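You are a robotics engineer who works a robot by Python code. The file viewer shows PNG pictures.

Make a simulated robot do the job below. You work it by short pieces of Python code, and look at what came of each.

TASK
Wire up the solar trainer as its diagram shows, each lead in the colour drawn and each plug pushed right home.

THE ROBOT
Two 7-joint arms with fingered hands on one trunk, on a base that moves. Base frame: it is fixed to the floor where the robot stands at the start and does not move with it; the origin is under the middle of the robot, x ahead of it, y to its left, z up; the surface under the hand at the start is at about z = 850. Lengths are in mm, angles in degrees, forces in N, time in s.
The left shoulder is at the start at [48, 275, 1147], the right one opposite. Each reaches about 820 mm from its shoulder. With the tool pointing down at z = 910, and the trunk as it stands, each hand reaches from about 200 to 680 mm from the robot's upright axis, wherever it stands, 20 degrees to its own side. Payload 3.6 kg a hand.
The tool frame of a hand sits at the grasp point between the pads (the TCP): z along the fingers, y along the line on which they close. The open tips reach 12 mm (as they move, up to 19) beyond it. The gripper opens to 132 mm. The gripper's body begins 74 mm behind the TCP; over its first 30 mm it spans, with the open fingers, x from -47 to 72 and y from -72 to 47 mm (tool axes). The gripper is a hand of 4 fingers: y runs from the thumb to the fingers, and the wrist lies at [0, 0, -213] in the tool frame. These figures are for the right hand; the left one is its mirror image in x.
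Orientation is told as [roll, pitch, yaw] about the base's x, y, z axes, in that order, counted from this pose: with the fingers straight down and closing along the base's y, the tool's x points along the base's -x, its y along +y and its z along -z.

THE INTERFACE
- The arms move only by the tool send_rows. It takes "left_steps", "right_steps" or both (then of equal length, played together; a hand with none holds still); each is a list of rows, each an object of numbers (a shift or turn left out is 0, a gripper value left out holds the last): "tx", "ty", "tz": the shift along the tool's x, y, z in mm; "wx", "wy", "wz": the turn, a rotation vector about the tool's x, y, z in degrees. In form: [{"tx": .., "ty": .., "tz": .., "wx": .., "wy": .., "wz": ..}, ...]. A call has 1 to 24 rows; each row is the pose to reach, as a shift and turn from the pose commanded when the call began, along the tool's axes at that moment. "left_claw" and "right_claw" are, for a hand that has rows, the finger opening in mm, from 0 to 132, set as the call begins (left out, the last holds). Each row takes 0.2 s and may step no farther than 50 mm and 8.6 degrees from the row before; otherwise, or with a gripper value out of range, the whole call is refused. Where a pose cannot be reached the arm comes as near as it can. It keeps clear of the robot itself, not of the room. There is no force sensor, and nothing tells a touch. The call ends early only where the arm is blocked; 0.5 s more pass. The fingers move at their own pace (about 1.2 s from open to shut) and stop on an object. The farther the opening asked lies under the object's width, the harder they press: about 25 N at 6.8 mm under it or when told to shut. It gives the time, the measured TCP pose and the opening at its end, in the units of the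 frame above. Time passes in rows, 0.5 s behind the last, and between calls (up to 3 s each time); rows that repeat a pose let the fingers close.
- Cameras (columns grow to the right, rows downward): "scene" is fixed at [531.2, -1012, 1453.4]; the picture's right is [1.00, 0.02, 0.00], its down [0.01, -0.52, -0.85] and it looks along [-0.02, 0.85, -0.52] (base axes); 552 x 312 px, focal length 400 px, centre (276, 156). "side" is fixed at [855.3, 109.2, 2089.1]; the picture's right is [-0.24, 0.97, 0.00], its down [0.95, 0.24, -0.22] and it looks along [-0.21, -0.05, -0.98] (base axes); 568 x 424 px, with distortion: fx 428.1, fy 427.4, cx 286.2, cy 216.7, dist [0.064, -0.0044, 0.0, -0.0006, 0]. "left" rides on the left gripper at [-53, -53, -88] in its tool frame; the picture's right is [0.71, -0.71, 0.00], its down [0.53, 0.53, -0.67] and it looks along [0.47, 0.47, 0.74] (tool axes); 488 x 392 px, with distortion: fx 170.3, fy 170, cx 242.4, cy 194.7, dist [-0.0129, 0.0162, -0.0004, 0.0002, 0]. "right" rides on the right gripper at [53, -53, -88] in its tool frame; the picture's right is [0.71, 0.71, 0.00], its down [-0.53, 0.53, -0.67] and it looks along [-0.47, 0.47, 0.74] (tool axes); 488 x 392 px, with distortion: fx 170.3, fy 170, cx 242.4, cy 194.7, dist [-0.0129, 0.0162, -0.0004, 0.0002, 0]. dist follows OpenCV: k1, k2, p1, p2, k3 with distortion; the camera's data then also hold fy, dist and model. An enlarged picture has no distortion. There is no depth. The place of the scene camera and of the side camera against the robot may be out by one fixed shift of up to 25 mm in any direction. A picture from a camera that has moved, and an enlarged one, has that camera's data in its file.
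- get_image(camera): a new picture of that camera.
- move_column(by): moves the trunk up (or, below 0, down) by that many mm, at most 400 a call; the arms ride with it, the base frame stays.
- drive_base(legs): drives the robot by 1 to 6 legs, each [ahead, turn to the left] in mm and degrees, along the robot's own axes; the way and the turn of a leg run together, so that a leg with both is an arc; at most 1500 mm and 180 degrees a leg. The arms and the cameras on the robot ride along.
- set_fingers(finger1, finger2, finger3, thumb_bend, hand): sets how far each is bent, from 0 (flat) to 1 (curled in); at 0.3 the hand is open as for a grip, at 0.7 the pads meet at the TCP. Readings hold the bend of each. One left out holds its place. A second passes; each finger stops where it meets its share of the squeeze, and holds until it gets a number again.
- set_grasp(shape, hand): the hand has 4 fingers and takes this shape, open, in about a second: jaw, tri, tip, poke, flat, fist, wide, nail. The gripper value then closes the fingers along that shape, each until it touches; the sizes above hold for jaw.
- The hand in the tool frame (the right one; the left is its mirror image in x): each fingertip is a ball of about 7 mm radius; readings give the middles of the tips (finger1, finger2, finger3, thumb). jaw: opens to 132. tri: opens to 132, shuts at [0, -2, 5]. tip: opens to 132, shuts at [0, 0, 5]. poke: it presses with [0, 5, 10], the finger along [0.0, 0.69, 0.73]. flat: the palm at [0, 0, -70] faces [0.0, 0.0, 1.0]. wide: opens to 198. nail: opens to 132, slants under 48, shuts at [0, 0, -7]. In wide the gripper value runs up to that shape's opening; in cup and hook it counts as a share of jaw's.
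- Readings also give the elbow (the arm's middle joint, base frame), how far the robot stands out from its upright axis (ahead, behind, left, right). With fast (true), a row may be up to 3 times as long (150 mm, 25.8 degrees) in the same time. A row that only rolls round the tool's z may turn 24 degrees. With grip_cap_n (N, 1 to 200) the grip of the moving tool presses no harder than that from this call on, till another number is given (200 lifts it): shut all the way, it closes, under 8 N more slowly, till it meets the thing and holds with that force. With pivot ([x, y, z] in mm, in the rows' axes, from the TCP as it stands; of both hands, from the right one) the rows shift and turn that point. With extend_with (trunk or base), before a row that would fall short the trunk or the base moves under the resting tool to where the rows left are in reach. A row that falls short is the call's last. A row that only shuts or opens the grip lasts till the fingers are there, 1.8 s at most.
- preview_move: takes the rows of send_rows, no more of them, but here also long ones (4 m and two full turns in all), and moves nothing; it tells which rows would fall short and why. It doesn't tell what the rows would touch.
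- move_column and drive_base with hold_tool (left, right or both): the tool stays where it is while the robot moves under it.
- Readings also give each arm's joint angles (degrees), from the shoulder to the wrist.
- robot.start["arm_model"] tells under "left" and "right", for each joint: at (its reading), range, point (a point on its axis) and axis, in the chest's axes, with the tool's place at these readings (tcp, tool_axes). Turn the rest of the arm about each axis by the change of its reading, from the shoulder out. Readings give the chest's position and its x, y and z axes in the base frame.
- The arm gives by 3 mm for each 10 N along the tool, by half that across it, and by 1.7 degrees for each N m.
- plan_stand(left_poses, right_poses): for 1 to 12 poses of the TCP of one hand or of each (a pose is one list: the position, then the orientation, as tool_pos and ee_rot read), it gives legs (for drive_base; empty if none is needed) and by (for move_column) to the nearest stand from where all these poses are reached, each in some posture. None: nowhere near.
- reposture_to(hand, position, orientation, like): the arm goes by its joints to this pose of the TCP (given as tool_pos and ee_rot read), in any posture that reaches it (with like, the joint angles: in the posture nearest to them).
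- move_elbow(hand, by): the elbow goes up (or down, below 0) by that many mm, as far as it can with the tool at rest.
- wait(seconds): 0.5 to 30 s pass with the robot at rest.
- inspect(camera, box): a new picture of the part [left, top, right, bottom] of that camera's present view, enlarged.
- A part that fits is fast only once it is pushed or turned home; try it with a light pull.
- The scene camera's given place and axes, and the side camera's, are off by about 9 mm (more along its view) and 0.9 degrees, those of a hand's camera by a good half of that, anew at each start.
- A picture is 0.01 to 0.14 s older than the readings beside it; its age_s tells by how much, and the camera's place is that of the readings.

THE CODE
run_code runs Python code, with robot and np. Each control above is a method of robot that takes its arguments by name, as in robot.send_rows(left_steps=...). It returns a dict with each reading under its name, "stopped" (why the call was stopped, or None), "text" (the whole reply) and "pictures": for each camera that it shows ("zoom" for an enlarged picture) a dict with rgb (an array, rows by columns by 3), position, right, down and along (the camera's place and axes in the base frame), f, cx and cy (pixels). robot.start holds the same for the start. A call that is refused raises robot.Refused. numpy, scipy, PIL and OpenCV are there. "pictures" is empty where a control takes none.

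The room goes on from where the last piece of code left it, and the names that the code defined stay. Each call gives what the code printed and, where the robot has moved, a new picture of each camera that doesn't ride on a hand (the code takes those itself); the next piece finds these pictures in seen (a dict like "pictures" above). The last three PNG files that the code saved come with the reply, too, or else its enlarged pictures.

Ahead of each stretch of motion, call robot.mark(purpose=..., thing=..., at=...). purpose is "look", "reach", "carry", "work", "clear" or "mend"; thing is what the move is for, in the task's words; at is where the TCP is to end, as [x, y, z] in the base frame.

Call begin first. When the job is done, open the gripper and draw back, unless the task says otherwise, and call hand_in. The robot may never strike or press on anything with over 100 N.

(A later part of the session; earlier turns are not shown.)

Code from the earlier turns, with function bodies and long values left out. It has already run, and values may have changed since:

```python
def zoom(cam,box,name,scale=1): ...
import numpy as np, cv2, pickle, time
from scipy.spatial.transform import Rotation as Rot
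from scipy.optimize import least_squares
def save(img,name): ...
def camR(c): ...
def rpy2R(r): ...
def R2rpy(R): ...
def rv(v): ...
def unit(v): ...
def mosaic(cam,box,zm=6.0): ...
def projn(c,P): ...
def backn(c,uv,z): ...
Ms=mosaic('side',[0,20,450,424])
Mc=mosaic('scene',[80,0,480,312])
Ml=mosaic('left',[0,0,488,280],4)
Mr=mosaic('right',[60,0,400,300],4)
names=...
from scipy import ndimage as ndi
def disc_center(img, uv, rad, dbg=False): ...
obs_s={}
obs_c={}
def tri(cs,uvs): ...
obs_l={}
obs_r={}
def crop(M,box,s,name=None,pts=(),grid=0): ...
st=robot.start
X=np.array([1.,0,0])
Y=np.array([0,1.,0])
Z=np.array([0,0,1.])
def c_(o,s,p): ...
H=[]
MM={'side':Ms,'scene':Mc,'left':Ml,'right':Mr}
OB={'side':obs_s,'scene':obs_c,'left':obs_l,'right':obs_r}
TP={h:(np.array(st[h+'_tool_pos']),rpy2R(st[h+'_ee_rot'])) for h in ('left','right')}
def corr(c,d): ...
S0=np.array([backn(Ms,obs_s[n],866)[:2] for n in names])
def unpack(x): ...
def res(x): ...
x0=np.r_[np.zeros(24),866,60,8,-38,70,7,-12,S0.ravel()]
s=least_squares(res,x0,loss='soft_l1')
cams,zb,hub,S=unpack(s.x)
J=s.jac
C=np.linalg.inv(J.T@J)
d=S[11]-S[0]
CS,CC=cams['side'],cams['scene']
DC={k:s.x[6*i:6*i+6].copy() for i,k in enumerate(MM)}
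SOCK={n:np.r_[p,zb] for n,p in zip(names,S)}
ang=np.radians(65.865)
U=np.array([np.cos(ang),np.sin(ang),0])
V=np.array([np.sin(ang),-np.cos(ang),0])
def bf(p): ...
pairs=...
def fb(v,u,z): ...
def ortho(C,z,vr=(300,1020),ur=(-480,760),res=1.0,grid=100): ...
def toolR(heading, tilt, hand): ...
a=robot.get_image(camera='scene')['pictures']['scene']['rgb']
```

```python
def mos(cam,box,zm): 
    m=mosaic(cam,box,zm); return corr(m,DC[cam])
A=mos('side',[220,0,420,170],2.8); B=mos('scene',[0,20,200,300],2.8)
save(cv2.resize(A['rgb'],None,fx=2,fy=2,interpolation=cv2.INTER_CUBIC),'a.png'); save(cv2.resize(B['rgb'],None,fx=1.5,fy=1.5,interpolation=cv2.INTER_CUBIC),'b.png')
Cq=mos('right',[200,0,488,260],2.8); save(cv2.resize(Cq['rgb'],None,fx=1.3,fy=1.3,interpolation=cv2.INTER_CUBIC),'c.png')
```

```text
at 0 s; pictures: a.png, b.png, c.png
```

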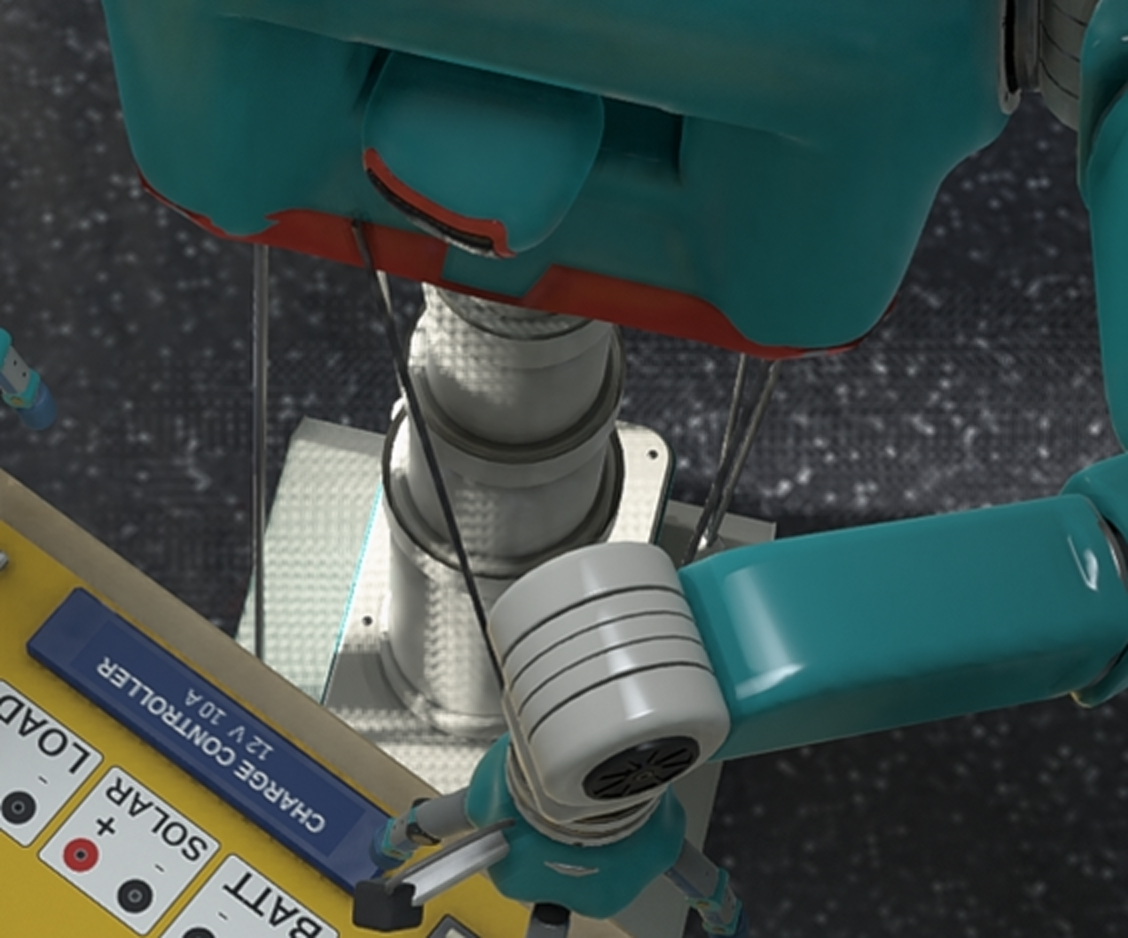

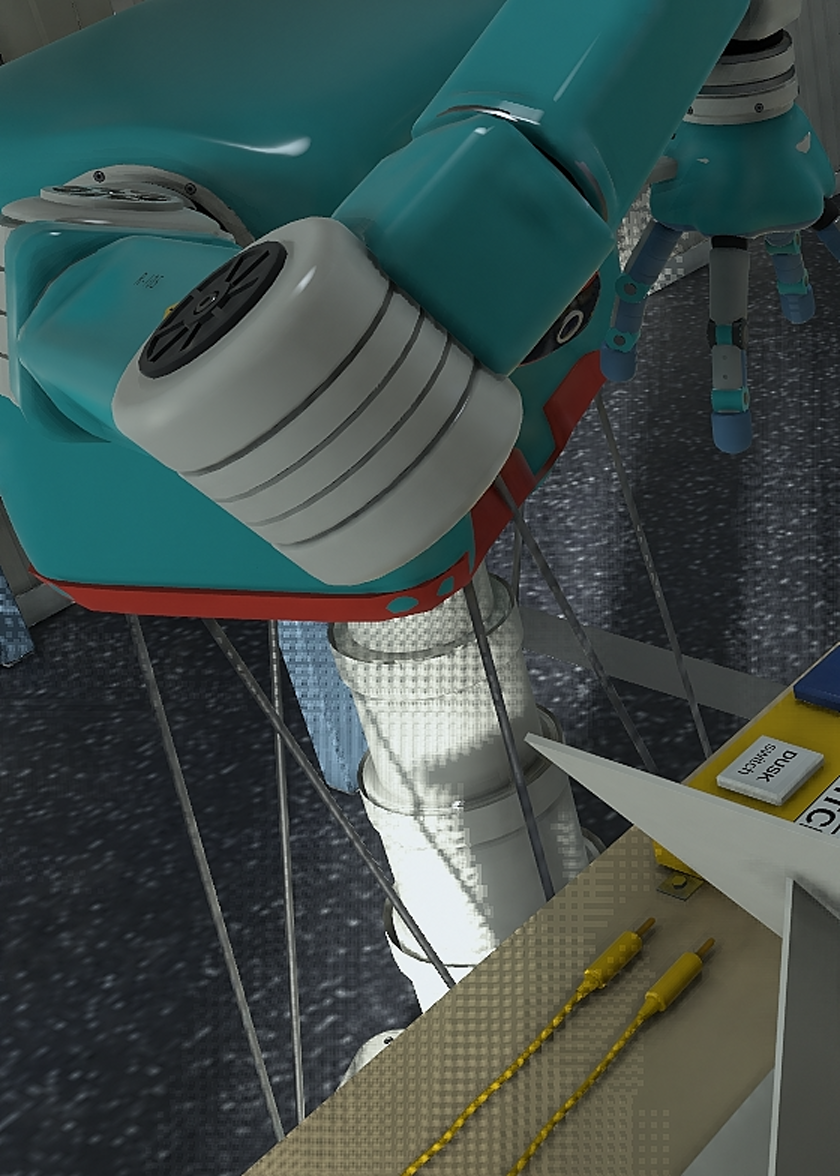

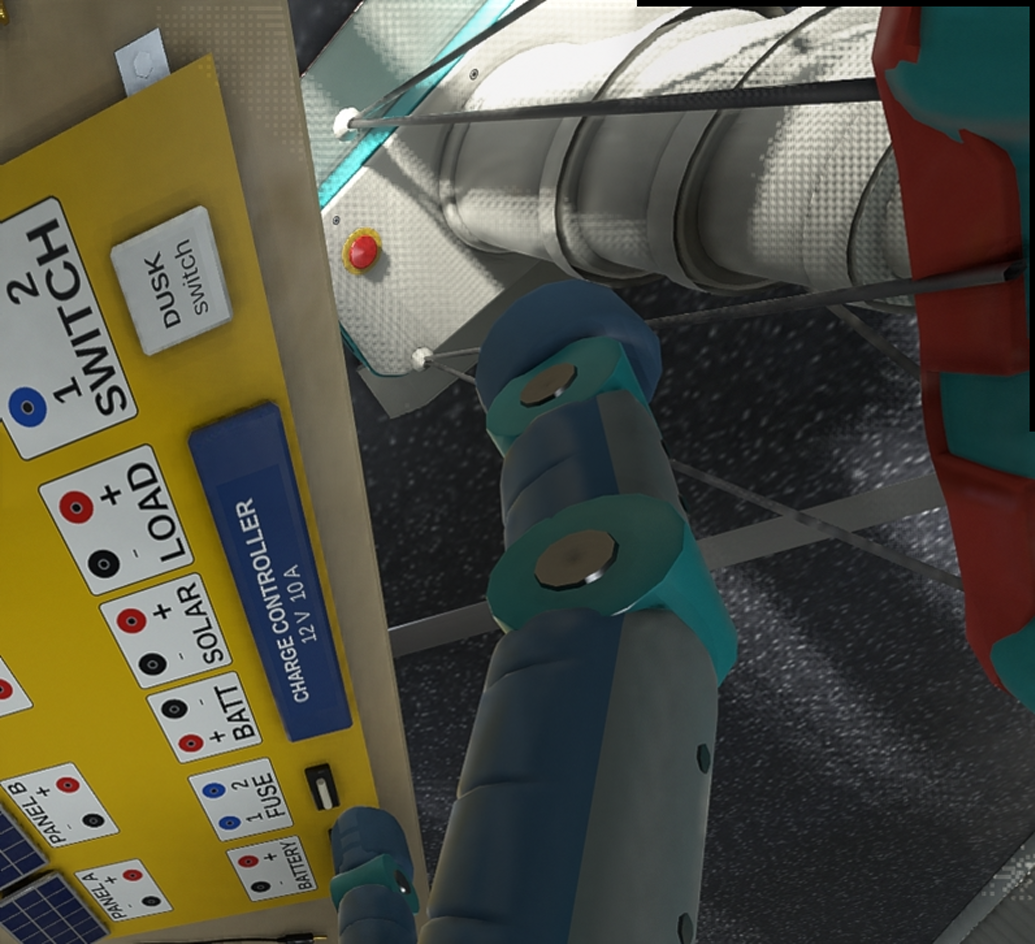

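```python
print('rod top',tri([A,B,Cq],[np.array((358,224))/2,np.array((500,480))/1.5,np.array((1010,272))/1.3]))
print('chest corner R',tri([A,B,Cq],[np.array((235,236))/2,np.array((450,590))/1.5,np.array((885,75))/1.3]))
print('deck screw',tri([A,Cq],[np.array((367,621))/2,np.array((474,74))/1.3]))
print('deck screw rear R / L',backn(A,np.array((653,455))/2,250))
for z in (100,150,200,250,300):
    print(z,[backn(Cq,np.array(p)/1.3,z).round() for p in ((345,122),(421,359),(362,252),(388,417),(375,375))],[backn(A,np.array(p)/2,z).round() for p in ((303,418),(775,522),(707,545))])
print('column ring',[ (z,backn(A,np.array((405,365))/2,z).round(),backn(A,np.array((625,385))/2,z).round()) for z in (600,700,800)])
print('face',tri([A,B],[np.array((440,225))/2,np.array((575,320))/1.5]))
def rows_to(p0,R0_,poses):
    out=[]
    for p,R in poses:
        t=R0_.T@(np.asarray(p)-p0); w=np.degrees(Rot.from_matrix(R0_.T@R).as_rotvec())
        out.append(dict(tx=float(t[0]),ty=float(t[1]),tz=float(t[2]),wx=float(w[0]),wy=float(w[1]),wz=float(w[2])))
    return out
r=robot.preview_move(right_steps=rows_to(*TP['right'],[(fb(420,-230,835),toolR(U,30,'right'))])); print(r)
r=robot.preview_move(right_steps=rows_to(*TP['right'],[(fb(800,-90,835),toolR(V,30,'right'))])); print(r)
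r=robot.preview_move(left_steps=rows_to(*TP['left'],[(fb(406,515,835),toolR(-U,30,'left'))])); print(r)
```

```text
rod top [113.46 -77.46 940.39]
chest corner R [ 107.36 -146.54  901.99]
deck screw [   4.21 -100.19  238.52]
deck screw rear R / L [-193.78   97.12  250.  ]
100 [array([  99., -147.,  100.]), array([167., 167., 100.]), array([157., -16., 100.]), array([249., 206., 100.]), array([230., 136., 100.])] [array([-239., -221.,  100.]), array([-243.,  217.,  100.]), array([-206.,  162.,  100.])]
150 [array([ 107., -154.,  150.]), array([173., 146., 150.]), array([163., -29., 150.]), array([251., 183., 150.]), array([233., 116., 150.])] [array([-211., -213.,  150.]), array([-215.,  214.,  150.]), array([-179.,  161.,  150.])]
200 [array([ 116., -161.,  200.]), array([178., 124., 200.]), array([170., -41., 200.]), array([253., 160., 200.]), array([236.,  96., 200.])] [array([-183., -204.,  200.]), array([-187.,  212.,  200.]), array([-152.,  160.,  200.])]
250 [array([ 125., -168.,  250.]), array([184., 103., 250.]), array([176., -54., 250.]), array([255., 137., 250.]), array([238.,  76., 250.])] [array([-156., -196.,  250.]), array([-159.,  209.,  250.]), array([-125.,  158.,  250.])]
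300 [array([ 134., -174.,  300.]), array([190.,  82., 300.]), array([182., -67., 300.]), array([257., 114., 300.]), array([241.,  57., 300.])] [array([-128., -187.,  300.]), array([-131.,  206.,  300.]), array([-98., 157., 300.])]
column ring [(600, array([-16., -78., 600.]), array([-38.,  71., 600.])), (700, array([ 43., -65., 700.]), array([ 23.,  74., 700.])), (800, array([103., -52., 800.]), array([ 84.,  77., 800.]))]
face [ 160.45  -23.78 1025.26]
{'stopped': None, 'text': 'right hand would fall short: row 1 (row 1: joint 3, 7 at its end (1 is at the shoulder); short by 188.0 mm and 73.0 degrees; another posture of the arm reaches the last pose; with extend_with the robot looks for a place from which the rows are in reach)\nright fingertips at the last pose, as now bent (base frame): [[315.0, -321.0, 867.0], [355.0, -408.0, 831.0], [264.0, -435.0, 795.0], [223.0, -348.0, 831.0]]', 'right hand would fall short': 'row 1 (row 1: joint 3, 7 at its end (1 is at the shoulder); short by 188.0 mm and 73.0 degrees; another posture of the arm reaches the last pose; with extend_with the robot looks for a place from which the rows are in reach)', 'right fingertips at the last pose, as now bent (base frame)': [[315.0, -321.0, 867.0], [355.0, -408.0, 831.0], [264.0, -435.0, 795.0], [223.0, -348.0, 831.0]], 'pictures': {}}
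{'stopped': None, 'text': 'every row is in reach\nright fingertips at the last pose, as now bent (base frame): [[752.0, -435.0, 867.0], [665.0, -475.0, 831.0], [638.0, -384.0, 795.0], [725.0, -343.0, 831.0]]', 'every row is in reach': '', 'right fingertips at the last pose, as now bent (base frame)': [[752.0, -435.0, 867.0], [665.0, -475.0, 831.0], [638.0, -384.0, 795.0], [725.0, -343.0, 831.0]], 'pictures': {}}
{'stopped': None, 'text': 'left hand would fall short: row 1 (row 1: joint 7 at its end (1 is at the shoulder); short by 44.0 mm and 15.0 degrees; another posture of the arm reaches the last pose; with extend_with the robot looks for a place from which the rows are in reach)\nleft fingertips at the last pose, as now bent (base frame): [[554.0, 245.0, 869.0], [646.0, 273.0, 832.0], [605.0, 360.0, 796.0], [513.0, 332.0, 833.0]]', 'left hand would fall short': 'row 1 (row 1: joint 7 at its end (1 is at the shoulder); short by 44.0 mm and 15.0 degrees; another posture of the arm reaches the last pose; with extend_with the robot looks for a place from which the rows are in reach)', 'left fingertips at the last pose, as now bent (base frame)': [[554.0, 245.0, 869.0], [646.0, 273.0, 832.0], [605.0, 360.0, 796.0], [513.0, 332.0, 833.0]], 'pictures': {}}
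at 0 s; pictures: scene, side
```

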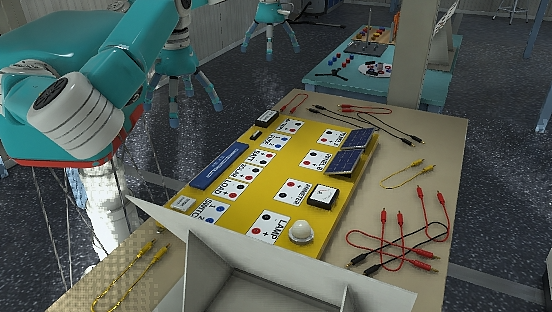

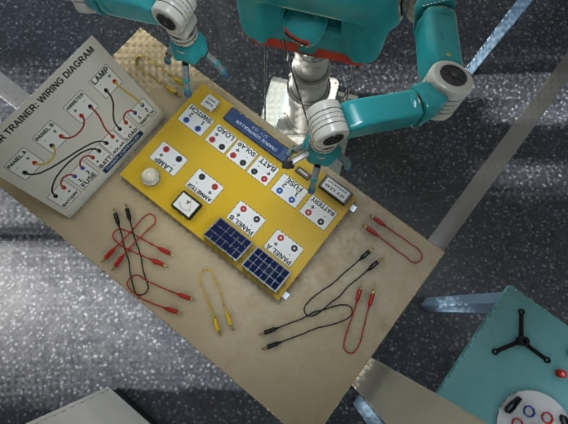

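```python
src4=r'''
AM=robot.start['arm_model']
ARM={h:dict(q0=np.array(AM[h]['at']),lim=np.array(AM[h]['range']),pt=np.array(AM[h]['point']),ax=np.array([unit(a) for a in AM[h]['axis']]),tcp=np.array(AM[h]['tcp']),R=np.array(AM[h]['tool_axes']).T) for h in ('left','right')}
for h in ARM:
    u_,s_,vt_=np.linalg.svd(ARM[h]['R']); ARM[h]['R']=u_@vt_
def rodr(a,t):
    c,s=np.cos(t),np.sin(t); K=np.array([[0,-a[2],a[1]],[a[2],0,-a[0]],[-a[1],a[0],0]])
    return np.eye(3)+s*K+(1-c)*K@K
def fk(h,q,ch):
    a=ARM[h]; R=ch[1].copy(); t=ch[0].copy(); pts=[];axs=[]
    for i in range(7):
        pts.append(R@a['pt'][i]+t); axs.append(R@a['ax'][i])
        Ri=rodr(a['ax'][i],np.radians(q[i]-a['q0'][i]))
        t=t+R@(a['pt'][i]-Ri@a['pt'][i]); R=R@Ri
    return R@a['tcp']+t,R@a['R'],np.array(pts),np.array(axs)
def logR(R):
    w=np.array([R[2,1]-R[1,2],R[0,2]-R[2,0],R[1,0]-R[0,1]])/2; s=np.linalg.norm(w); c=(np.trace(R)-1)/2
    if s<1e-9: return w if c>0 else Rot.from_matrix(R).as_rotvec()
    return w/s*np.arctan2(s,c)
def ik(h,p,R,ch,q,it=60,null=0.3):
    lim=ARM[h]['lim']; q=np.array(q,float); mid=lim.mean(1); half=(lim[:,1]-lim[:,0])/2
    for k in range(it):
        pp,RR,pts,axs=fk(h,q,ch)
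        e=np.r_[(p-pp)/200,logR(R@RR.T)]
        J=np.vstack([np.cross(axs,pp-pts).T/200,axs.T])
        x=(q-mid)/half; g=-(x**7)*null*(k<it-8)
        w=np.ones(7)
        for rep in range(2):
            Jw=J*w; Ji=Jw.T@np.linalg.inv(Jw@Jw.T+2e-3*np.eye(6))
            dq=w*(Ji@e+(np.eye(7)-Ji@Jw)@g)
            bad=((q<=lim[:,0]+1e-6)&(dq<0))|((q>=lim[:,1]-1e-6)&(dq>0))
            if not bad.any(): break
            w[bad]=0
        n=np.abs(dq).max(); dq=dq*min(1,.35/max(n,1e-9))
        q=np.clip(q+np.degrees(dq),lim[:,0],lim[:,1])
    pp,RR,pts,axs=fk(h,q,ch)
    err=np.linalg.norm(p-pp)+3*np.degrees(np.linalg.norm(logR(R@RR.T)))
    return q,err,np.minimum(q-lim[:,0],lim[:,1]-q).min(),pts
def chest_of(r): return np.array(r['chest position']),np.array(r['chest axes']).T
def chest_at(v,u,hd,dz=0):
    # hd: heading in degrees, left of the board's away axis
    Rz=rv([0,0,hd-24.135]); c0=chest_of(robot.start)
    return fb(v,u,0)+Rz@np.array([9.2,0,c0[0][2]+dz]),Rz@c0[1]
def hdv(a): return V*np.cos(np.radians(a))+U*np.sin(np.radians(a))
'''
exec(src4); open('lib3.py','w').write(src4)
for h in ('left','right'):
    p,R,pts,axs=fk(h,st[h+'_joint angles'],chest_of(st)); print(p,st[h+'_tool_pos'],R2rpy(R),pts[3],st[h+'_elbow'],np.linalg.norm(pts[3]-pts[1]),np.linalg.norm(pts[5]-pts[3]))
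# plug guesses from the map: (x,y px of pin tip, px of body rear)
PG={'R1a':((270,615),(222,614)),'R1b':((270,653),(222,652)),'K1a':((205,578),(213,531)),'K1b':((169,568),(178,521)),'R2a':((169,470),(155,425)),'R2b':((133,483),(119,438)),
'K2a':((314,177),(289,218)),'K2b':((283,153),(259,194)),'Y2a':((379,143),(421,167)),'Y2b':((399,109),(441,134)),'R3a':((518,138),(564,125)),'R3b':((521,89),(567,75)),
'R4a':((649,200),(697,191)),'R4b':((643,163),(691,153)),'R5a':((762,57),(765,105)),'R5b':((801,57),(800,105)),'K3a':((866,229),(826,202)),'K3b':((884,196),(843,170)),'Y1a':((966,594),(1014,593)),'Y1b':((970,632),(1018,631))}
PL0={}
for k,(a,b) in PG.items():
    tip=fb(1020-a[1],760-a[0],826); rear=fb(1020-b[1],760-b[0],826); d=unit(tip-rear)
    PL0[k]=(tip,d); print(k,bf(tip),np.degrees(np.arctan2(d@U,d@V)).round(),np.linalg.norm(tip-rear).round())
```

```text
[ 511.07  111.25 1113.69] [511.1, 110.8, 1111.4] [-0.03  0.03 -0.  ] [ 342.85  330.49 1240.3 ] [342.8, 328.9, 1240.2] 313.32991877931016 289.4659516389865
[ 340.91 -243.2  1100.94] [341.0, -243.7, 1100.4] [ 0.01  0.03 -0.02] [ 262.44 -498.59 1202.22] [261.6, -498.3, 1200.7] 313.3045613809053 289.4973586114191
R1a [405. 490. 826.] -91.0 48.0
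R1b [367. 490. 826.] -91.0 48.0
K1a [442. 555. 826.] 170.0 48.0
K1b [452. 591. 826.] 169.0 48.0
R2a [550. 591. 826.] -163.0 47.0
R2b [537. 627. 826.] -163.0 47.0
K2a [843. 446. 826.] -31.0 48.0
K2b [867. 477. 826.] -30.0 48.0
Y2a [877. 381. 826.] 60.0 48.0
Y2b [911. 361. 826.] 59.0 49.0
R3a [882. 242. 826.] 106.0 48.0
R3b [931. 239. 826.] 107.0 48.0
R4a [820. 111. 826.] 101.0 49.0
R4b [857. 117. 826.] 102.0 49.0
R5a [963.  -2. 826.] 4.0 48.0
R5b [963. -41. 826.] -1.0 48.0
K3a [ 791. -106.  826.] -124.0 48.0
K3b [ 824. -124.  826.] -122.0 49.0
Y1a [ 426. -206.  826.] 91.0 48.0
Y1b [ 388. -210.  826.] 91.0 48.0
at 0 s; pictures: none, as the robot has not moved
```

```python
src5=r'''
DIM=np.array([16.,2.0,32.,6.4,10.,3.9,2.3])  # pin len, pin r, body len, body r, relief len, relief r0, r1
def prof(D):
    Lp,rp,Lb,rb,Lr,r0,r1=D; c=0.9
    return [[(0,rp*.45),(1.6,rp),(Lp,rp)],[(Lp,rb-c),(Lp+c,rb),(Lp+Lb-c,rb),(Lp+Lb,rb-c)],[(Lp+Lb,r0),(Lp+Lb+Lr,r1)]]
ANG=np.linspace(0,2*np.pi,72,endpoint=False)
def frame_d(d):
    e1=unit(np.cross(d,[0,0,1.]) if abs(d[2])<.9 else np.cross(d,[1.,0,0])); return e1,np.cross(d,e1)
def plug_pts(tip,d,D,e1=None):
    if e1 is None: e1,e2=frame_d(d)
    else: e1=unit(e1-d*(e1@d)); e2=np.cross(d,e1)
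    ring=np.outer(np.cos(ANG),e1)+np.outer(np.sin(ANG),e2)
    return [np.concatenate([tip-d*a+ring*r for a,r in part]) for part in prof(D)]
def outline(C,tip,d,D,step=3.):
    parts=plug_pts(tip,d,D); uvs=[projn(C,P) for P in parts]
    hulls=[cv2.convexHull(u.astype(np.float32),returnPoints=False).ravel() for u in uvs]
    out=[]
    for k,(u,hi) in enumerate(zip(uvs,hulls)):
        cen=u[hi].mean(0); acc=0
        for i,j in zip(hi,np.roll(hi,-1)):
            L=np.linalg.norm(u[j]-u[i])
            if L<1e-6: continue
            t=(u[j]-u[i])/L; n=np.array([t[1],-t[0]])
            if n@(u[i]-cen)<0: n=-n
            stp=step if L>3*step else step/2
            while acc<L:
                f=acc/L; p=u[i]*(1-f)+u[j]*f; acc+=stp
                if any(cv2.pointPolygonTest(uvs[m][hulls[m]].astype(np.float32),(float(p[0]),float(p[1])),True)>-2.0 for m in range(3) if m!=k): continue
                out.append((k,i,j,f,p[0],p[1],n[0],n[1]))
            acc-=L
    return np.array(out)
def colmask(v,col):
    r,g,b=v[...,0]+2,v[...,1]+2,v[...,2]+2
    if col=='R': return (r>1.7*g)&(r>1.7*b)
    if col=='Y': return (r>2.0*b)&(g>1.6*b)&(r>g)
    if col=='K': return (np.max(v,-1)<70)&(np.max(v,-1)-np.min(v,-1)<18)
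    if col=='pin': return (r>1.35*b)&(g>1.15*b)&(r<1.9*g)
def edges(C,o,col,rng,occ=None):
    img=C.get('_f')
    if img is None: img=C['_f']=cv2.GaussianBlur(C['rgb'].astype(np.float32),(0,0),0.7)
    ts=np.arange(-rng-4,rng+4.01,.25)
    Xs=o[:,4:5]-.5+o[:,6:7]*ts; Ys=o[:,5:6]-.5+o[:,7:8]*ts
    Vv=np.stack([ndi.map_coordinates(img[...,c],[Ys,Xs],order=1,mode='nearest') for c in range(3)],-1)
    G=np.zeros(Xs.shape); G[:,3:-3]=np.linalg.norm(Vv[:,6:]-Vv[:,:-6],axis=-1)
    ins=np.roll(Vv,10,1); outs=np.roll(Vv,-10,1)
    ok=np.where((o[:,0]==0)[:,None],colmask(ins,'pin'),colmask(ins,col))
    same=np.where((o[:,0]==0)[:,None],colmask(outs,'pin'),colmask(outs,col))
    Sc=G*np.where(ok,1,.15)*np.where(same,.5,1)*np.exp(-.5*(ts/rng)**2); Sc[:,:16]=0; Sc[:,-16:]=0
    pk=np.zeros_like(ok); pk[:,1:-1]=(G[:,1:-1]>=G[:,2:])&(G[:,1:-1]>=G[:,:-2]); Sc=Sc*pk
    k=np.clip(Sc.argmax(1),1,len(ts)-2); ii=np.arange(len(o))
    a,b,c=G[ii,k-1],G[ii,k],G[ii,k+1]; off=np.clip(.5*(a-c)/np.minimum(a-2*b+c,-1e-6),-1,1)*.25
    w=np.clip((Sc[ii,k]-3)/12,0,1)
    hh,ww=img.shape[:2]; w=w*((o[:,4]>5)&(o[:,4]<ww-5)&(o[:,5]>5)&(o[:,5]<hh-5))
    if occ is not None: w=w*(occ[np.clip(o[:,5].astype(int),0,hh-1),np.clip(o[:,4].astype(int),0,ww-1)]==0)
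    return o[:,4:6]+o[:,6:8]*(ts[k]+off)[:,None],w
def fit_plug(views,tip,d,col,prior=None,rngs=(8,5,3,2,2),fitD=False,occs=None,D=None):
    D=DIM.copy() if D is None else D.copy(); tip=np.array(tip,float); d=unit(d)
    for rng in rngs:
        e1,e2=frame_d(d); dat=[]
        for iv,C in enumerate(views):
            o=outline(C,tip,d,D); sc=C['f']/np.linalg.norm(tip-C['position'])
            rr=rng*max(1,sc/4) if rng>3 else rng
            tg,w=edges(C,o,col,rr,None if occs is None else occs[iv]); dat.append((C,o,tg,w,rr))
        def un(x):
            dd=unit(d+e1*x[3]/30+e2*x[4]/30); c=tip-d*28+x[:3]
            return c+dd*28,dd,(D+x[5:] if fitD else D)
        def f(x):
            t_,d_,D_=un(x); P=np.concatenate(plug_pts(t_,d_,D_,e1)); offs=np.array([0,3*72,7*72]); r=[]
            for C,o,tg,w,rr in dat:
                b=offs[o[:,0].astype(int)]; ua=projn(C,P[b+o[:,1].astype(int)]); ub=projn(C,P[b+o[:,2].astype(int)])
                e=(((ua*(1-o[:,3:4])+ub*o[:,3:4])-tg)*o[:,6:8]).sum(1); s_=max(.6,rr/4)
                r.append(w*np.sign(e)*np.sqrt(np.log1p((e/s_)**2))*s_/1.5)
            r.append(x*.02)
            if prior: r.append(np.asarray(prior(t_,d_),float))
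            return np.concatenate(r)
        s=least_squares(f,np.zeros(12 if fitD else 5),diff_step=None,x_scale=1.,max_nfev=25)
        tip,d,D=un(s.x)
    q=[]
    for iv,C in enumerate(views):
        o=outline(C,tip,d,D); tg,w=edges(C,o,col,3,None if occs is None else occs[iv]); e=np.linalg.norm(tg-o[:,4:6],axis=1)
        q.append(tuple(round(float(np.mean(((e<1.2)&(w>.3))[o[:,0]==k])),2) if (o[:,0]==k).any() else -1 for k in range(3)))
    return (tip,d,q,D) if fitD else (tip,d,q)
def show_plug(C,tip,d,size=420,half=42,extra=(),D=None):
    c=projn(C,tip-d*26); sc=C['f']/((tip-d*26-C['position'])@camR(C)[:,2]); hp=half*sc; s=size/(2*hp)
    M=np.array([[s,0,(.5-c[0])*s+size/2-.5],[0,s,(.5-c[1])*s+size/2-.5]])
    im=cv2.warpAffine(C['rgb'],M,(size,size),flags=cv2.INTER_CUBIC)
    for p in outline(C,tip,d,DIM if D is None else D,step=6/s)[:,4:6]:
        x,y=((p-c)*s+size/2).astype(int)
        if 0<=x<size and 0<=y<size: im[y,x]=(0,255,255)
    for P in extra:
        x,y=((projn(C,P)-c)*s+size/2); cv2.drawMarker(im,(int(x),int(y)),(0,255,0),cv2.MARKER_CROSS,8,1)
    return im
'''
exec(src5); open('lib4.py','w').write(src5)
CL,CR=cams['left'],cams['right']
ims=[]
for k,vs in [('R5a',[CS,CC]),('R5b',[CS,CC]),('R2a',[CS,CC,CL]),('R2b',[CS,CC,CL]),('R4a',[CS,CC]),('R3b',[CS,CC])]:
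    t=time.time(); tip,d,q,D=fit_plug(vs,*PL0[k],k[0],fitD=True); print(k,bf(tip),bf(d),q,D,time.time()-t)
    if k in('R5a','R2a'): ims+= [show_plug(C,tip,d,D=D) for C in vs]
save(np.vstack([np.hstack(ims[:2]+[ims[0]*0]),np.hstack(ims[2:])]),'a.png')
```

```text
R5a [963.64  -1.43 824.36] [ 0.99  0.07 -0.08] [(0.77, 0.98, 0.74), (0.97, 1.0, 0.71)] [16.22  2.   31.71  6.15 10.41  3.84  2.44] 1.6370775699615479
R5b [964.03 -40.71 824.62] [ 1.   -0.03 -0.06] [(0.85, 1.0, 0.8), (0.98, 1.0, 0.86)] [16.18  2.03 31.85  6.12 10.06  3.83  2.45] 0.7756781578063965
R2a [549.78 589.86 825.64] [-0.93 -0.37  0.01] [(0.85, 1.0, 0.75), (0.95, 0.55, 0.75), (0.71, 0.98, 0.87)] [16.18  1.59 31.67  5.99 10.48  3.97  2.38] 1.8042693138122559
R2b [538.31 626.99 824.93] [-0.94 -0.34 -0.01] [(0.95, 1.0, 0.8), (0.19, 0.93, 0.87), (0.79, 0.98, 0.86)] [14.22  0.31 31.69  5.96 10.26  3.95  2.37] 2.203308582305908
R4a [821.13 111.74 826.15] [-0.19  0.98  0.  ] [(0.83, 1.0, 0.83), (0.14, 1.0, 0.62)] [16.67  0.61 31.62  5.96 10.22  3.91  2.45] 1.5138015747070312
R3b [930.56 241.65 825.58] [-0.33  0.94 -0.01] [(0.69, 0.98, 0.74), (0.31, 1.0, 0.59)] [18.34  0.59 31.63  6.02  9.96  3.71  2.6 ] 1.4273347854614258
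at 0 s; pictures: a.png
```

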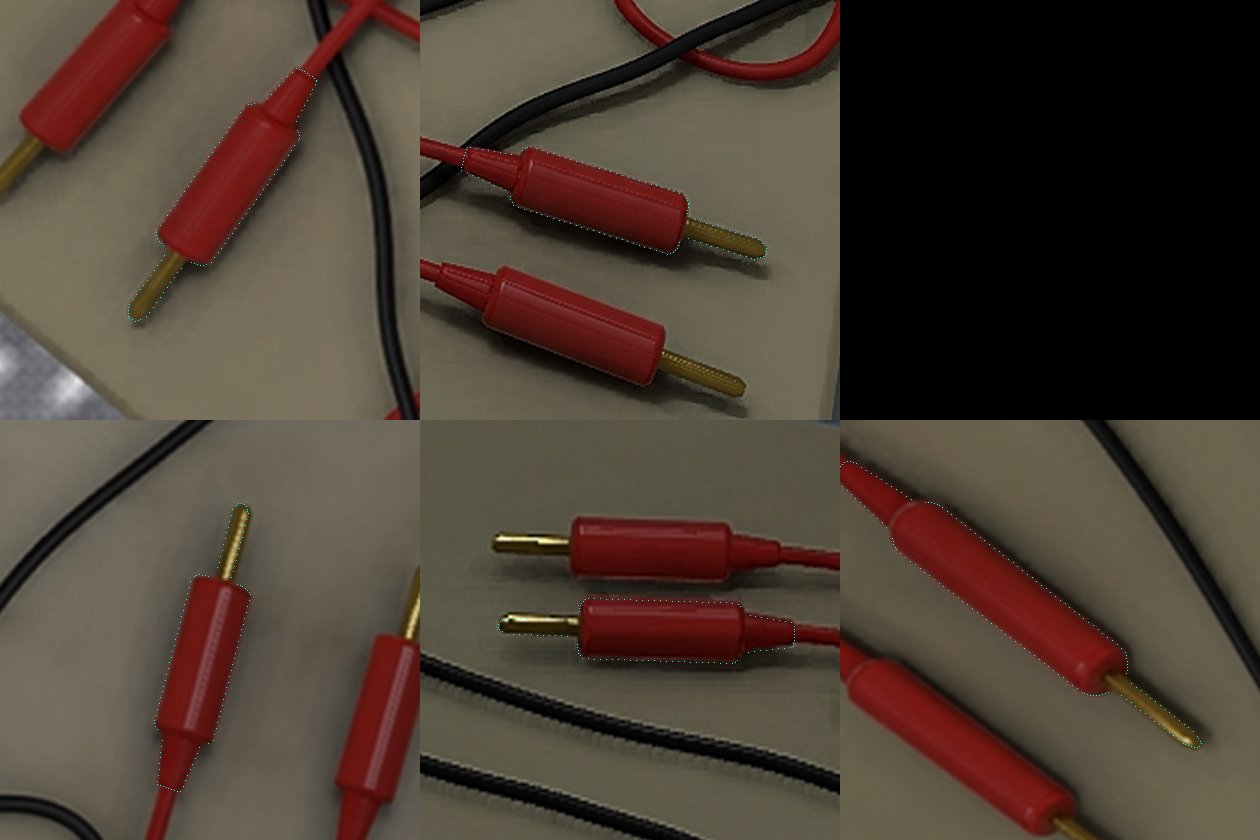

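```python
DIM[:]=[16,2,31.9,6.05,10.1,3.9,2.4]
PL={}
for k in PL0:
    vs=[CS,CC]
    tip,d,q=fit_plug(vs,*PL0[k],k[0],prior=lambda t,d:[(t[2]-d[2]*32-826)/2,d[2]/.1]); PL[k]=(tip,d)
    print(k,bf(tip),np.degrees(np.arctan2(d@U,d@V)).round(1),np.degrees(np.arcsin(d[2])).round(1),'mid z',(tip[2]-d[2]*32).round(1),q)
QN={'left':np.array(st['left_joint angles']),'right':np.r_[st['right_joint angles'][:6],0.]}
def best_ik(h,p,R,ch):
    b=None
    for j7 in (0,-110,110):
        q0=QN[h].copy(); q0[6]=j7
        r=ik(h,p,R,ch,q0,it=40)
        if b is None or (r[1]-min(r[2],15)*.05)<(b[1]-min(b[2],15)*.05): b=r
    return b
def pick_pose(h,tip,d,tilt,s_front=24,zp=7.5):
    R=toolR([d[0],d[1],0],tilt,h); c=tip-d*(16+s_front); return c-R[:,2]*zp,R
def ins_pose(h,sock,lean,tilt,s_front=24,zp=7.5,up=0):
    R=toolR(hdv(lean),-tilt,h); c=SOCK[sock]+Z*(s_front+up); return c-R[:,2]*zp,R
for stand in [(0,0,24.1,0),(150,130,0,0),(150,130,0,100)]:
    ch=chest_at(*stand); print('STAND',stand)
    for k in PL:
        s_=k
        for h in ('left','right'):
            s_+=' |'+h[0]
            for t in (20,32,45):
                q,e,m,pts=best_ik(h,*pick_pose(h,*PL[k],t),ch); s_+=f' {"ok" if e<1 else int(e):>4}/{m:2.0f}'
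        print(s_)
```

```text
R1a [405.26 490.36 825.7 ] -88.9 -0.1 mid z 825.8 [(0.6, 1.0, 0.79), (0.89, 1.0, 0.5)]
R1b [367.54 489.52 825.89] -88.7 -0.0 mid z 825.9 [(0.48, 1.0, 0.74), (0.33, 1.0, 0.62)]
K1a [440.87 556.28 825.93] 168.3 0.1 mid z 825.9 [(0.78, 1.0, 0.83), (1.0, 1.0, 0.64)]
K1b [451.57 592.99 825.9 ] 168.1 0.1 mid z 825.9 [(0.6, 1.0, 0.79), (1.0, 1.0, 0.77)]
R2a [549.79 590.39 825.91] -159.0 -0.1 mid z 826.0 [(0.73, 1.0, 0.79), (1.0, 0.98, 0.87)]
R2b [536.61 626.34 825.51] -160.2 -0.2 mid z 825.6 [(0.73, 1.0, 0.79), (0.95, 1.0, 0.8)]
K2a [842.59 445.99 825.75] -32.1 -0.0 mid z 825.8 [(0.67, 0.75, 0.8), (0.75, 0.98, 0.73)]
K2b [867.28 476.21 825.73] -32.6 -0.0 mid z 825.7 [(0.7, 0.83, 0.81), (0.8, 1.0, 0.79)]
Y2a [878.14 380.97 825.73] 59.9 0.3 mid z 825.6 [(0.86, 1.0, 0.85), (1.0, 0.96, 0.62)]
Y2b [911.06 361.97 825.67] 60.0 0.1 mid z 825.6 [(0.86, 1.0, 0.9), (1.0, 0.93, 0.5)]
R3a [881.04 242.37 825.92] 107.7 -0.5 mid z 826.2 [(0.62, 0.98, 0.79), (1.0, 1.0, 0.5)]
R3b [931.29 239.58 825.77] 109.2 -0.5 mid z 826.1 [(0.58, 1.0, 0.74), (1.0, 1.0, 0.53)]
R4a [821.38 111.22 825.96] 100.7 -0.3 mid z 826.1 [(0.67, 1.0, 0.78), (1.0, 1.0, 0.6)]
R4b [856.66 117.28 825.39] 104.3 -2.2 mid z 826.6 [(0.5, 1.0, 0.72), (1.0, 0.99, 0.57)]
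R5a [963.55  -1.44 824.38] 4.0 -4.6 mid z 827.0 [(0.77, 0.97, 0.79), (0.97, 1.0, 0.82)]
R5b [963.92 -40.76 824.69] -1.7 -3.6 mid z 826.7 [(0.85, 1.0, 0.79), (0.98, 1.0, 0.86)]
K3a [ 791.85 -106.11  824.47] -123.1 -4.8 mid z 827.1 [(1.0, 1.0, 0.76), (1.0, 0.9, 0.71)]
K3b [ 824.13 -123.07  825.54] -121.6 -0.6 mid z 825.9 [(1.0, 0.98, 0.78), (0.1, 0.89, 0.64)]
Y1a [ 426.11 -207.43  826.39] 91.3 0.2 mid z 826.3 [(0.35, 0.98, 0.87), (0.83, 0.99, 0.75)]
Y1b [ 388.13 -208.5   826.39] 91.4 0.1 mid z 826.3 [(0.0, 0.71, 0.93), (0.85, 1.0, 0.88)]
STAND (0, 0, 24.1, 0)
R1a |l   ok/13   14/20   44/ 1 |r  284/ 9  324/ 9  369/ 9
R1b |l   ok/11   ok/20   17/17 |r  282/ 9  286/ 0  329/ 0
K1a |l   80/20  117/13  153/13 |r  288/ 7  271/ 0  290/ 8
K1b |l  101/ 5  136/ 5  178/ 6 |r  332/ 8  306/ 0  326/ 8
R2a |l  210/21  254/16  300/14 |r  391/ 8  426/ 7  471/ 7
R2b |l  215/21  259/16  303/16 |r  415/ 6  445/ 8  489/ 7
K2a |l  268/ 8  268/20  271/20 |r  349/ 7  344/ 9  348/ 6
K2b |l  305/ 6  301/20  304/20 |r  392/ 6  385/ 8  392/ 5
Y2a |l  303/20  288/20  275/20 |r  274/ 5  255/ 6  206/21
Y2b |l  335/20  321/20  309/20 |r  283/ 8  274/ 5  222/19
R3a |l  401/19  415/17  425/20 |r  257/ 0  258/ 0  273/ 0
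R3b |l  455/19  469/17  480/20 |r  308/ 0  313/ 0  330/ 0
R4a |l  356/11  366/13  384/11 |r  128/ 1  134/ 0  156/ 0
R4b |l  395/12  413/10  424/13 |r  170/ 0  186/ 0  175/ 0
R5a |l  404/10  391/ 0  381/ 0 |r  154/20  128/20   97/26
R5b |l  422/10  408/ 0  405/ 0 |r  144/20  117/20   91/23
K3a |l  393/ 9  409/11  430/13 |r  134/ 5  174/ 2  213/ 0
K3b |l  432/ 9  447/11  450/ 8 |r  160/ 5  198/ 2  234/ 0
Y1a |l  214/ 0  257/ 0  303/ 0 |r   ok/14   ok/21   ok/16
Y1b |l  220/ 0  257/ 0  301/ 0 |r   ok/ 9   ok/14   ok/16
STAND (150, 130, 0, 0)
R1a |l   ok/11   ok/ 6   ok/24 |r  294/ 0  333/ 0  372/ 0
R1b |l   ok/ 8   ok/ 6   ok/25 |r  306/ 0  340/ 0  369/ 0
K1a |l   ok/33   ok/26   ok/20 |r  191/ 0  196/ 0  210/ 0
K1b |l   ok/32   ok/25   ok/18 |r  223/ 0  236/ 0  248/ 0
R2a |l   ok/32   ok/20    8/ 0 |r  364/ 0  331/ 0  358/ 0
R2b |l   ok/31   ok/19   16/ 3 |r  345/ 0  355/ 0  382/ 0
K2a |l   ok/50   ok/62   ok/63 |r  313/ 9  332/ 9  301/ 0
K2b |l   ok/27   ok/46   ok/47 |r  316/ 9  372/ 9  381/ 9
Y2a |l   41/ 5   34/ 0   33/20 |r  195/ 0  160/ 0  128/ 0
Y2b |l   80/ 0   70/ 3   66/ 7 |r  191/ 8  173/ 8  145/ 9
R3a |l  170/ 0  198/21  220/28 |r  182/ 0  183/ 0  198/ 0
R3b |l  218/ 0  238/29  266/29 |r  238/ 0  256/ 0  242/ 0
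R4a |l  161/ 7  191/20  220/18 |r   69/ 0   67/ 0   84/ 0
R4b |l  197/24  219/22  250/20 |r  122/ 0  133/ 3  125/ 0
R5a |l  195/18  172/ 0  151/ 0 |r   83/24   48/26    2/ 9
R5b |l  212/16  191/ 0  172/ 0 |r   78/23   43/20   ok/17
K3a |l  193/ 0  206/ 0  200/ 5 |r   71/ 7  105/ 5  143/ 3
K3b |l  241/10  230/ 0  235/ 0 |r   97/ 7  130/ 5  166/ 3
Y1a |l  232/ 0  293/ 0  293/ 0 |r   ok/16   ok/10   ok/17
Y1b |l  261/ 0  296/ 0  309/ 0 |r   ok/11   ok/ 8   ok/22
STAND (150, 130, 0, 100)
R1a |l   ok/16   ok/17   ok/35 |r  303/ 0  343/ 0  367/ 0
R1b |l   ok/18   ok/17   ok/37 |r  321/ 0  366/ 0  344/ 0
K1a |l   ok/40   ok/32   ok/25 |r  243/ 0  236/ 0  244/ 0
K1b |l   ok/42   ok/33   ok/23 |r  266/ 0  264/ 0  281/ 0
R2a |l   ok/37   ok/21   43/ 0 |r  333/ 0  364/ 0  389/ 0
R2b |l   ok/38   ok/20   45/ 4 |r  362/ 0  390/ 0  422/ 0
K2a |l   ok/31   ok/46   ok/18 |r  345/ 9  347/ 9  285/ 0
K2b |l   25/20   ok/17   ok/25 |r  314/ 0  389/ 9  388/ 9
Y2a |l   70/ 0   64/ 0   68/23 |r  235/12  227/15  154/ 0
Y2b |l  103/ 5  101/20  100/ 3 |r  252/14  253/16  274/13
R3a |l  191/ 0  219/ 0  243/27 |r  223/ 0  228/ 6  223/ 2
R3b |l  238/ 0  267/20  290/29 |r  258/ 0  279/ 2  293/ 0
R4a |l  186/ 0  216/ 0  243/17 |r  101/ 0   96/ 0  110/ 4
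R4b |l  216/ 0  245/21  272/19 |r  167/ 4  137/ 0  155/ 0
R5a |l  223/ 0  204/ 2  183/ 3 |r  123/20   94/26   43/19
R5b |l  240/ 0  226/ 0  207/ 2 |r  116/20   86/27   50/ 6
K3a |l  239/ 0  231/ 0  232/ 4 |r  102/20  134/20  157/ 9
K3b |l  274/ 0  267/ 0  270/ 5 |r  129/20  158/20  181/ 8
Y1a |l  250/ 0  324/ 0  363/ 0 |r   ok/19   ok/16   ok/30
Y1b |l  326/ 0  329/ 0  360/ 0 |r   ok/19   ok/13   ok/33
at 0 s; pictures: none, as the robot has not moved
```

```python
p,R=pick_pose('left',*PL['R1a'],30)
robot.mark(purpose='reach',thing='red lead',at=[float(a) for a in p])
r=robot.set_fingers(finger1=0.42,finger2=0.62,finger3=1.0,thumb_bend=0.62,hand='left'); last=r
print(r['text'])
A=mos('scene',[150,0,240,66],6); B=mos('left',[150,100,330,280],2.7)
save(cv2.resize(A['rgb'],None,fx=2.4,fy=2.4,interpolation=cv2.INTER_CUBIC),'a.png'); save(cv2.resize(B['rgb'],None,fx=2,fy=2,interpolation=cv2.INTER_CUBIC),'b.png')
```

```text
clock: 2.1
left_tool_pos: [510.7, 111.0, 1112.6]
left_ee_rot: [-0.1, 0.0, 0.0]
left_opening: 41.7
left_shape: fingers
left_bend: [0.42, 0.61, 0.84, 0.62]
left_fingertips: [[-53.0, 0.3, 5.2], [0.5, 21.3, 6.9], [-10.0, -0.4, -13.6], [0.2, -20.5, 5.3]]
left_joint angles: [103.9, 37.6, -65.3, 71.1, -77.7, 106.4, -31.5]
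left_elbow: [344.0, 328.2, 1242.6]
right_tool_pos: [342.7, -243.3, 1098.8]
right_ee_rot: [-0.1, 0.1, 0.1]
right_opening: 131.9
right_shape: jaw
right_bend: [0.3, 0.3, 0.3, 0.3]
right_fingertips: [[72.5, -0.3, 5.3], [-0.2, 72.4, 5.0], [-72.6, 0.4, 5.0], [-0.5, -73.4, 4.4]]
right_joint angles: [84.5, 68.7, -42.5, 122.3, -64.8, 110.3, 168.6]
right_elbow: [261.6, -498.3, 1200.7]
trunk travel left (down, up): [-400.0, 276.0]
robot x, y, heading: [0.5, -1.3, 0.1]
stands out: [589.0, 250.0, 400.0, 568.0]
chest position: [9.6, -0.3, 1122.8]
chest axes: [[0.9992, 0.0, -0.0389], [0.0, 1.0, 0.0], [0.0389, 0.0, 0.9992]]
at 2 s; pictures: scene, side, a.png, b.png
```

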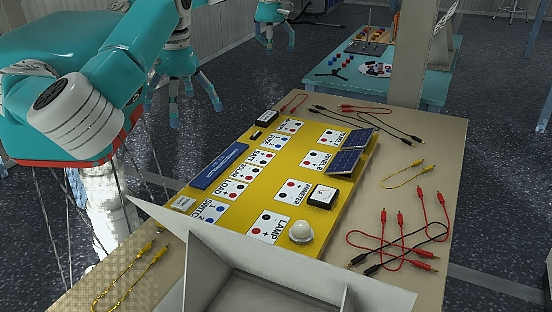

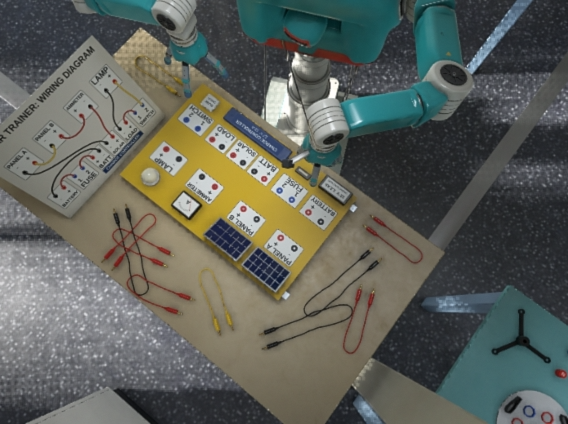

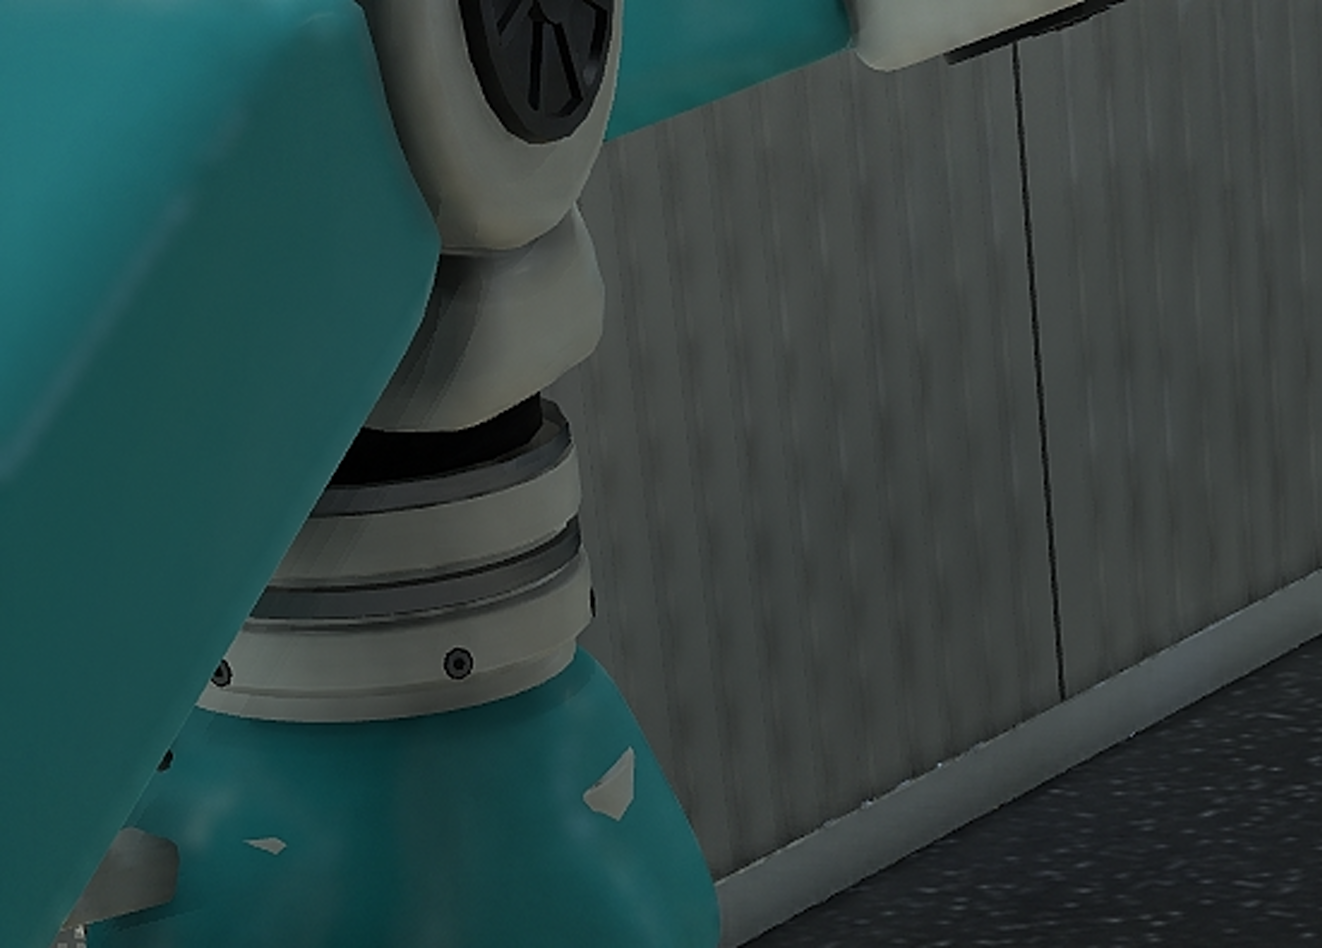

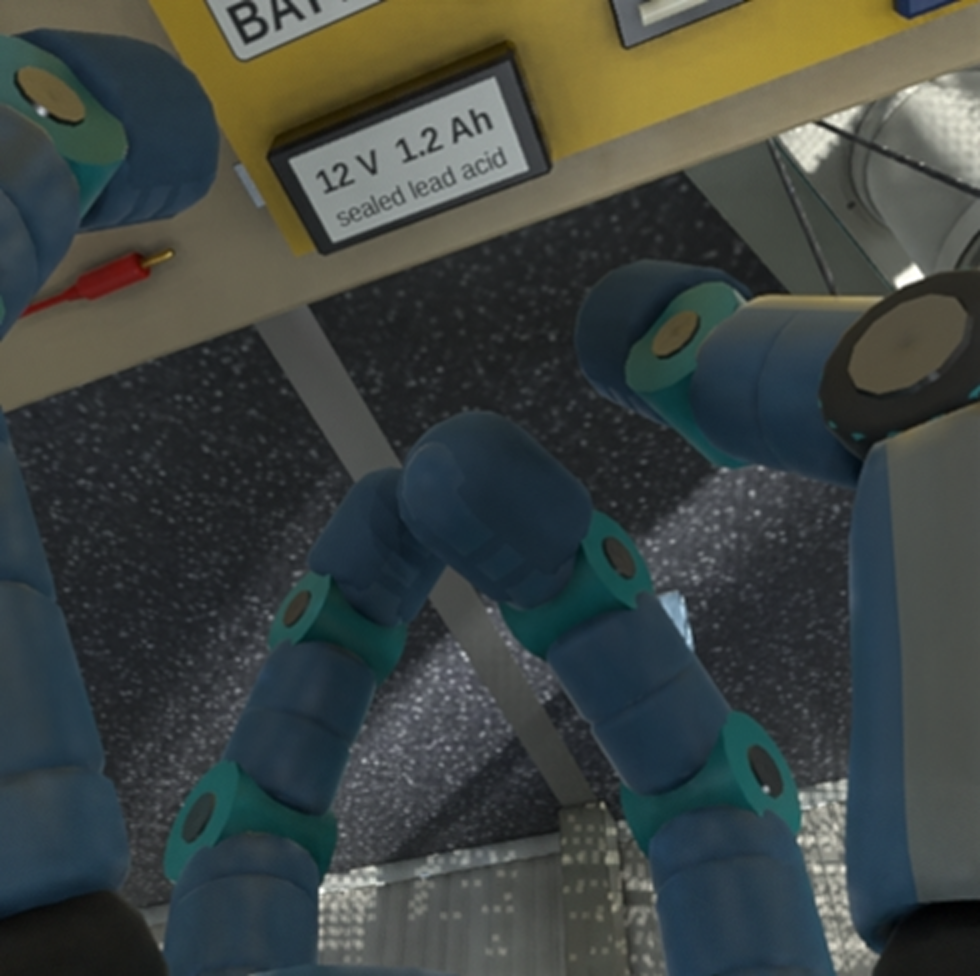

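```python
A=mos('scene',[222,10,314,62],6); B=mos('left',[150,130,330,310],2.7)
save(cv2.resize(A['rgb'],None,fx=2.4,fy=2.4,interpolation=cv2.INTER_CUBIC),'a.png'); save(cv2.resize(B['rgb'],None,fx=2,fy=2,interpolation=cv2.INTER_CUBIC),'b.png')
r=robot.get_image(camera='left'); print({k:v for k,v in r['pictures']['left'].items() if k!='rgb'})
```

```text
{'position': array([ 563.6,   57.9, 1200.4]), 'right': array([-0.71, -0.71,  0.  ]), 'down': array([-0.52,  0.53,  0.67]), 'along': array([-0.47,  0.47, -0.74]), 'f': 170.3, 'cx': 242.4, 'cy': 194.7, 'fy': 170.0, 'dist': array([-0.01,  0.02, -0.  ,  0.  ,  0.  ]), 'model': 'radial', 'age_s': 0.043}
at 2 s; pictures: a.png, b.png
```

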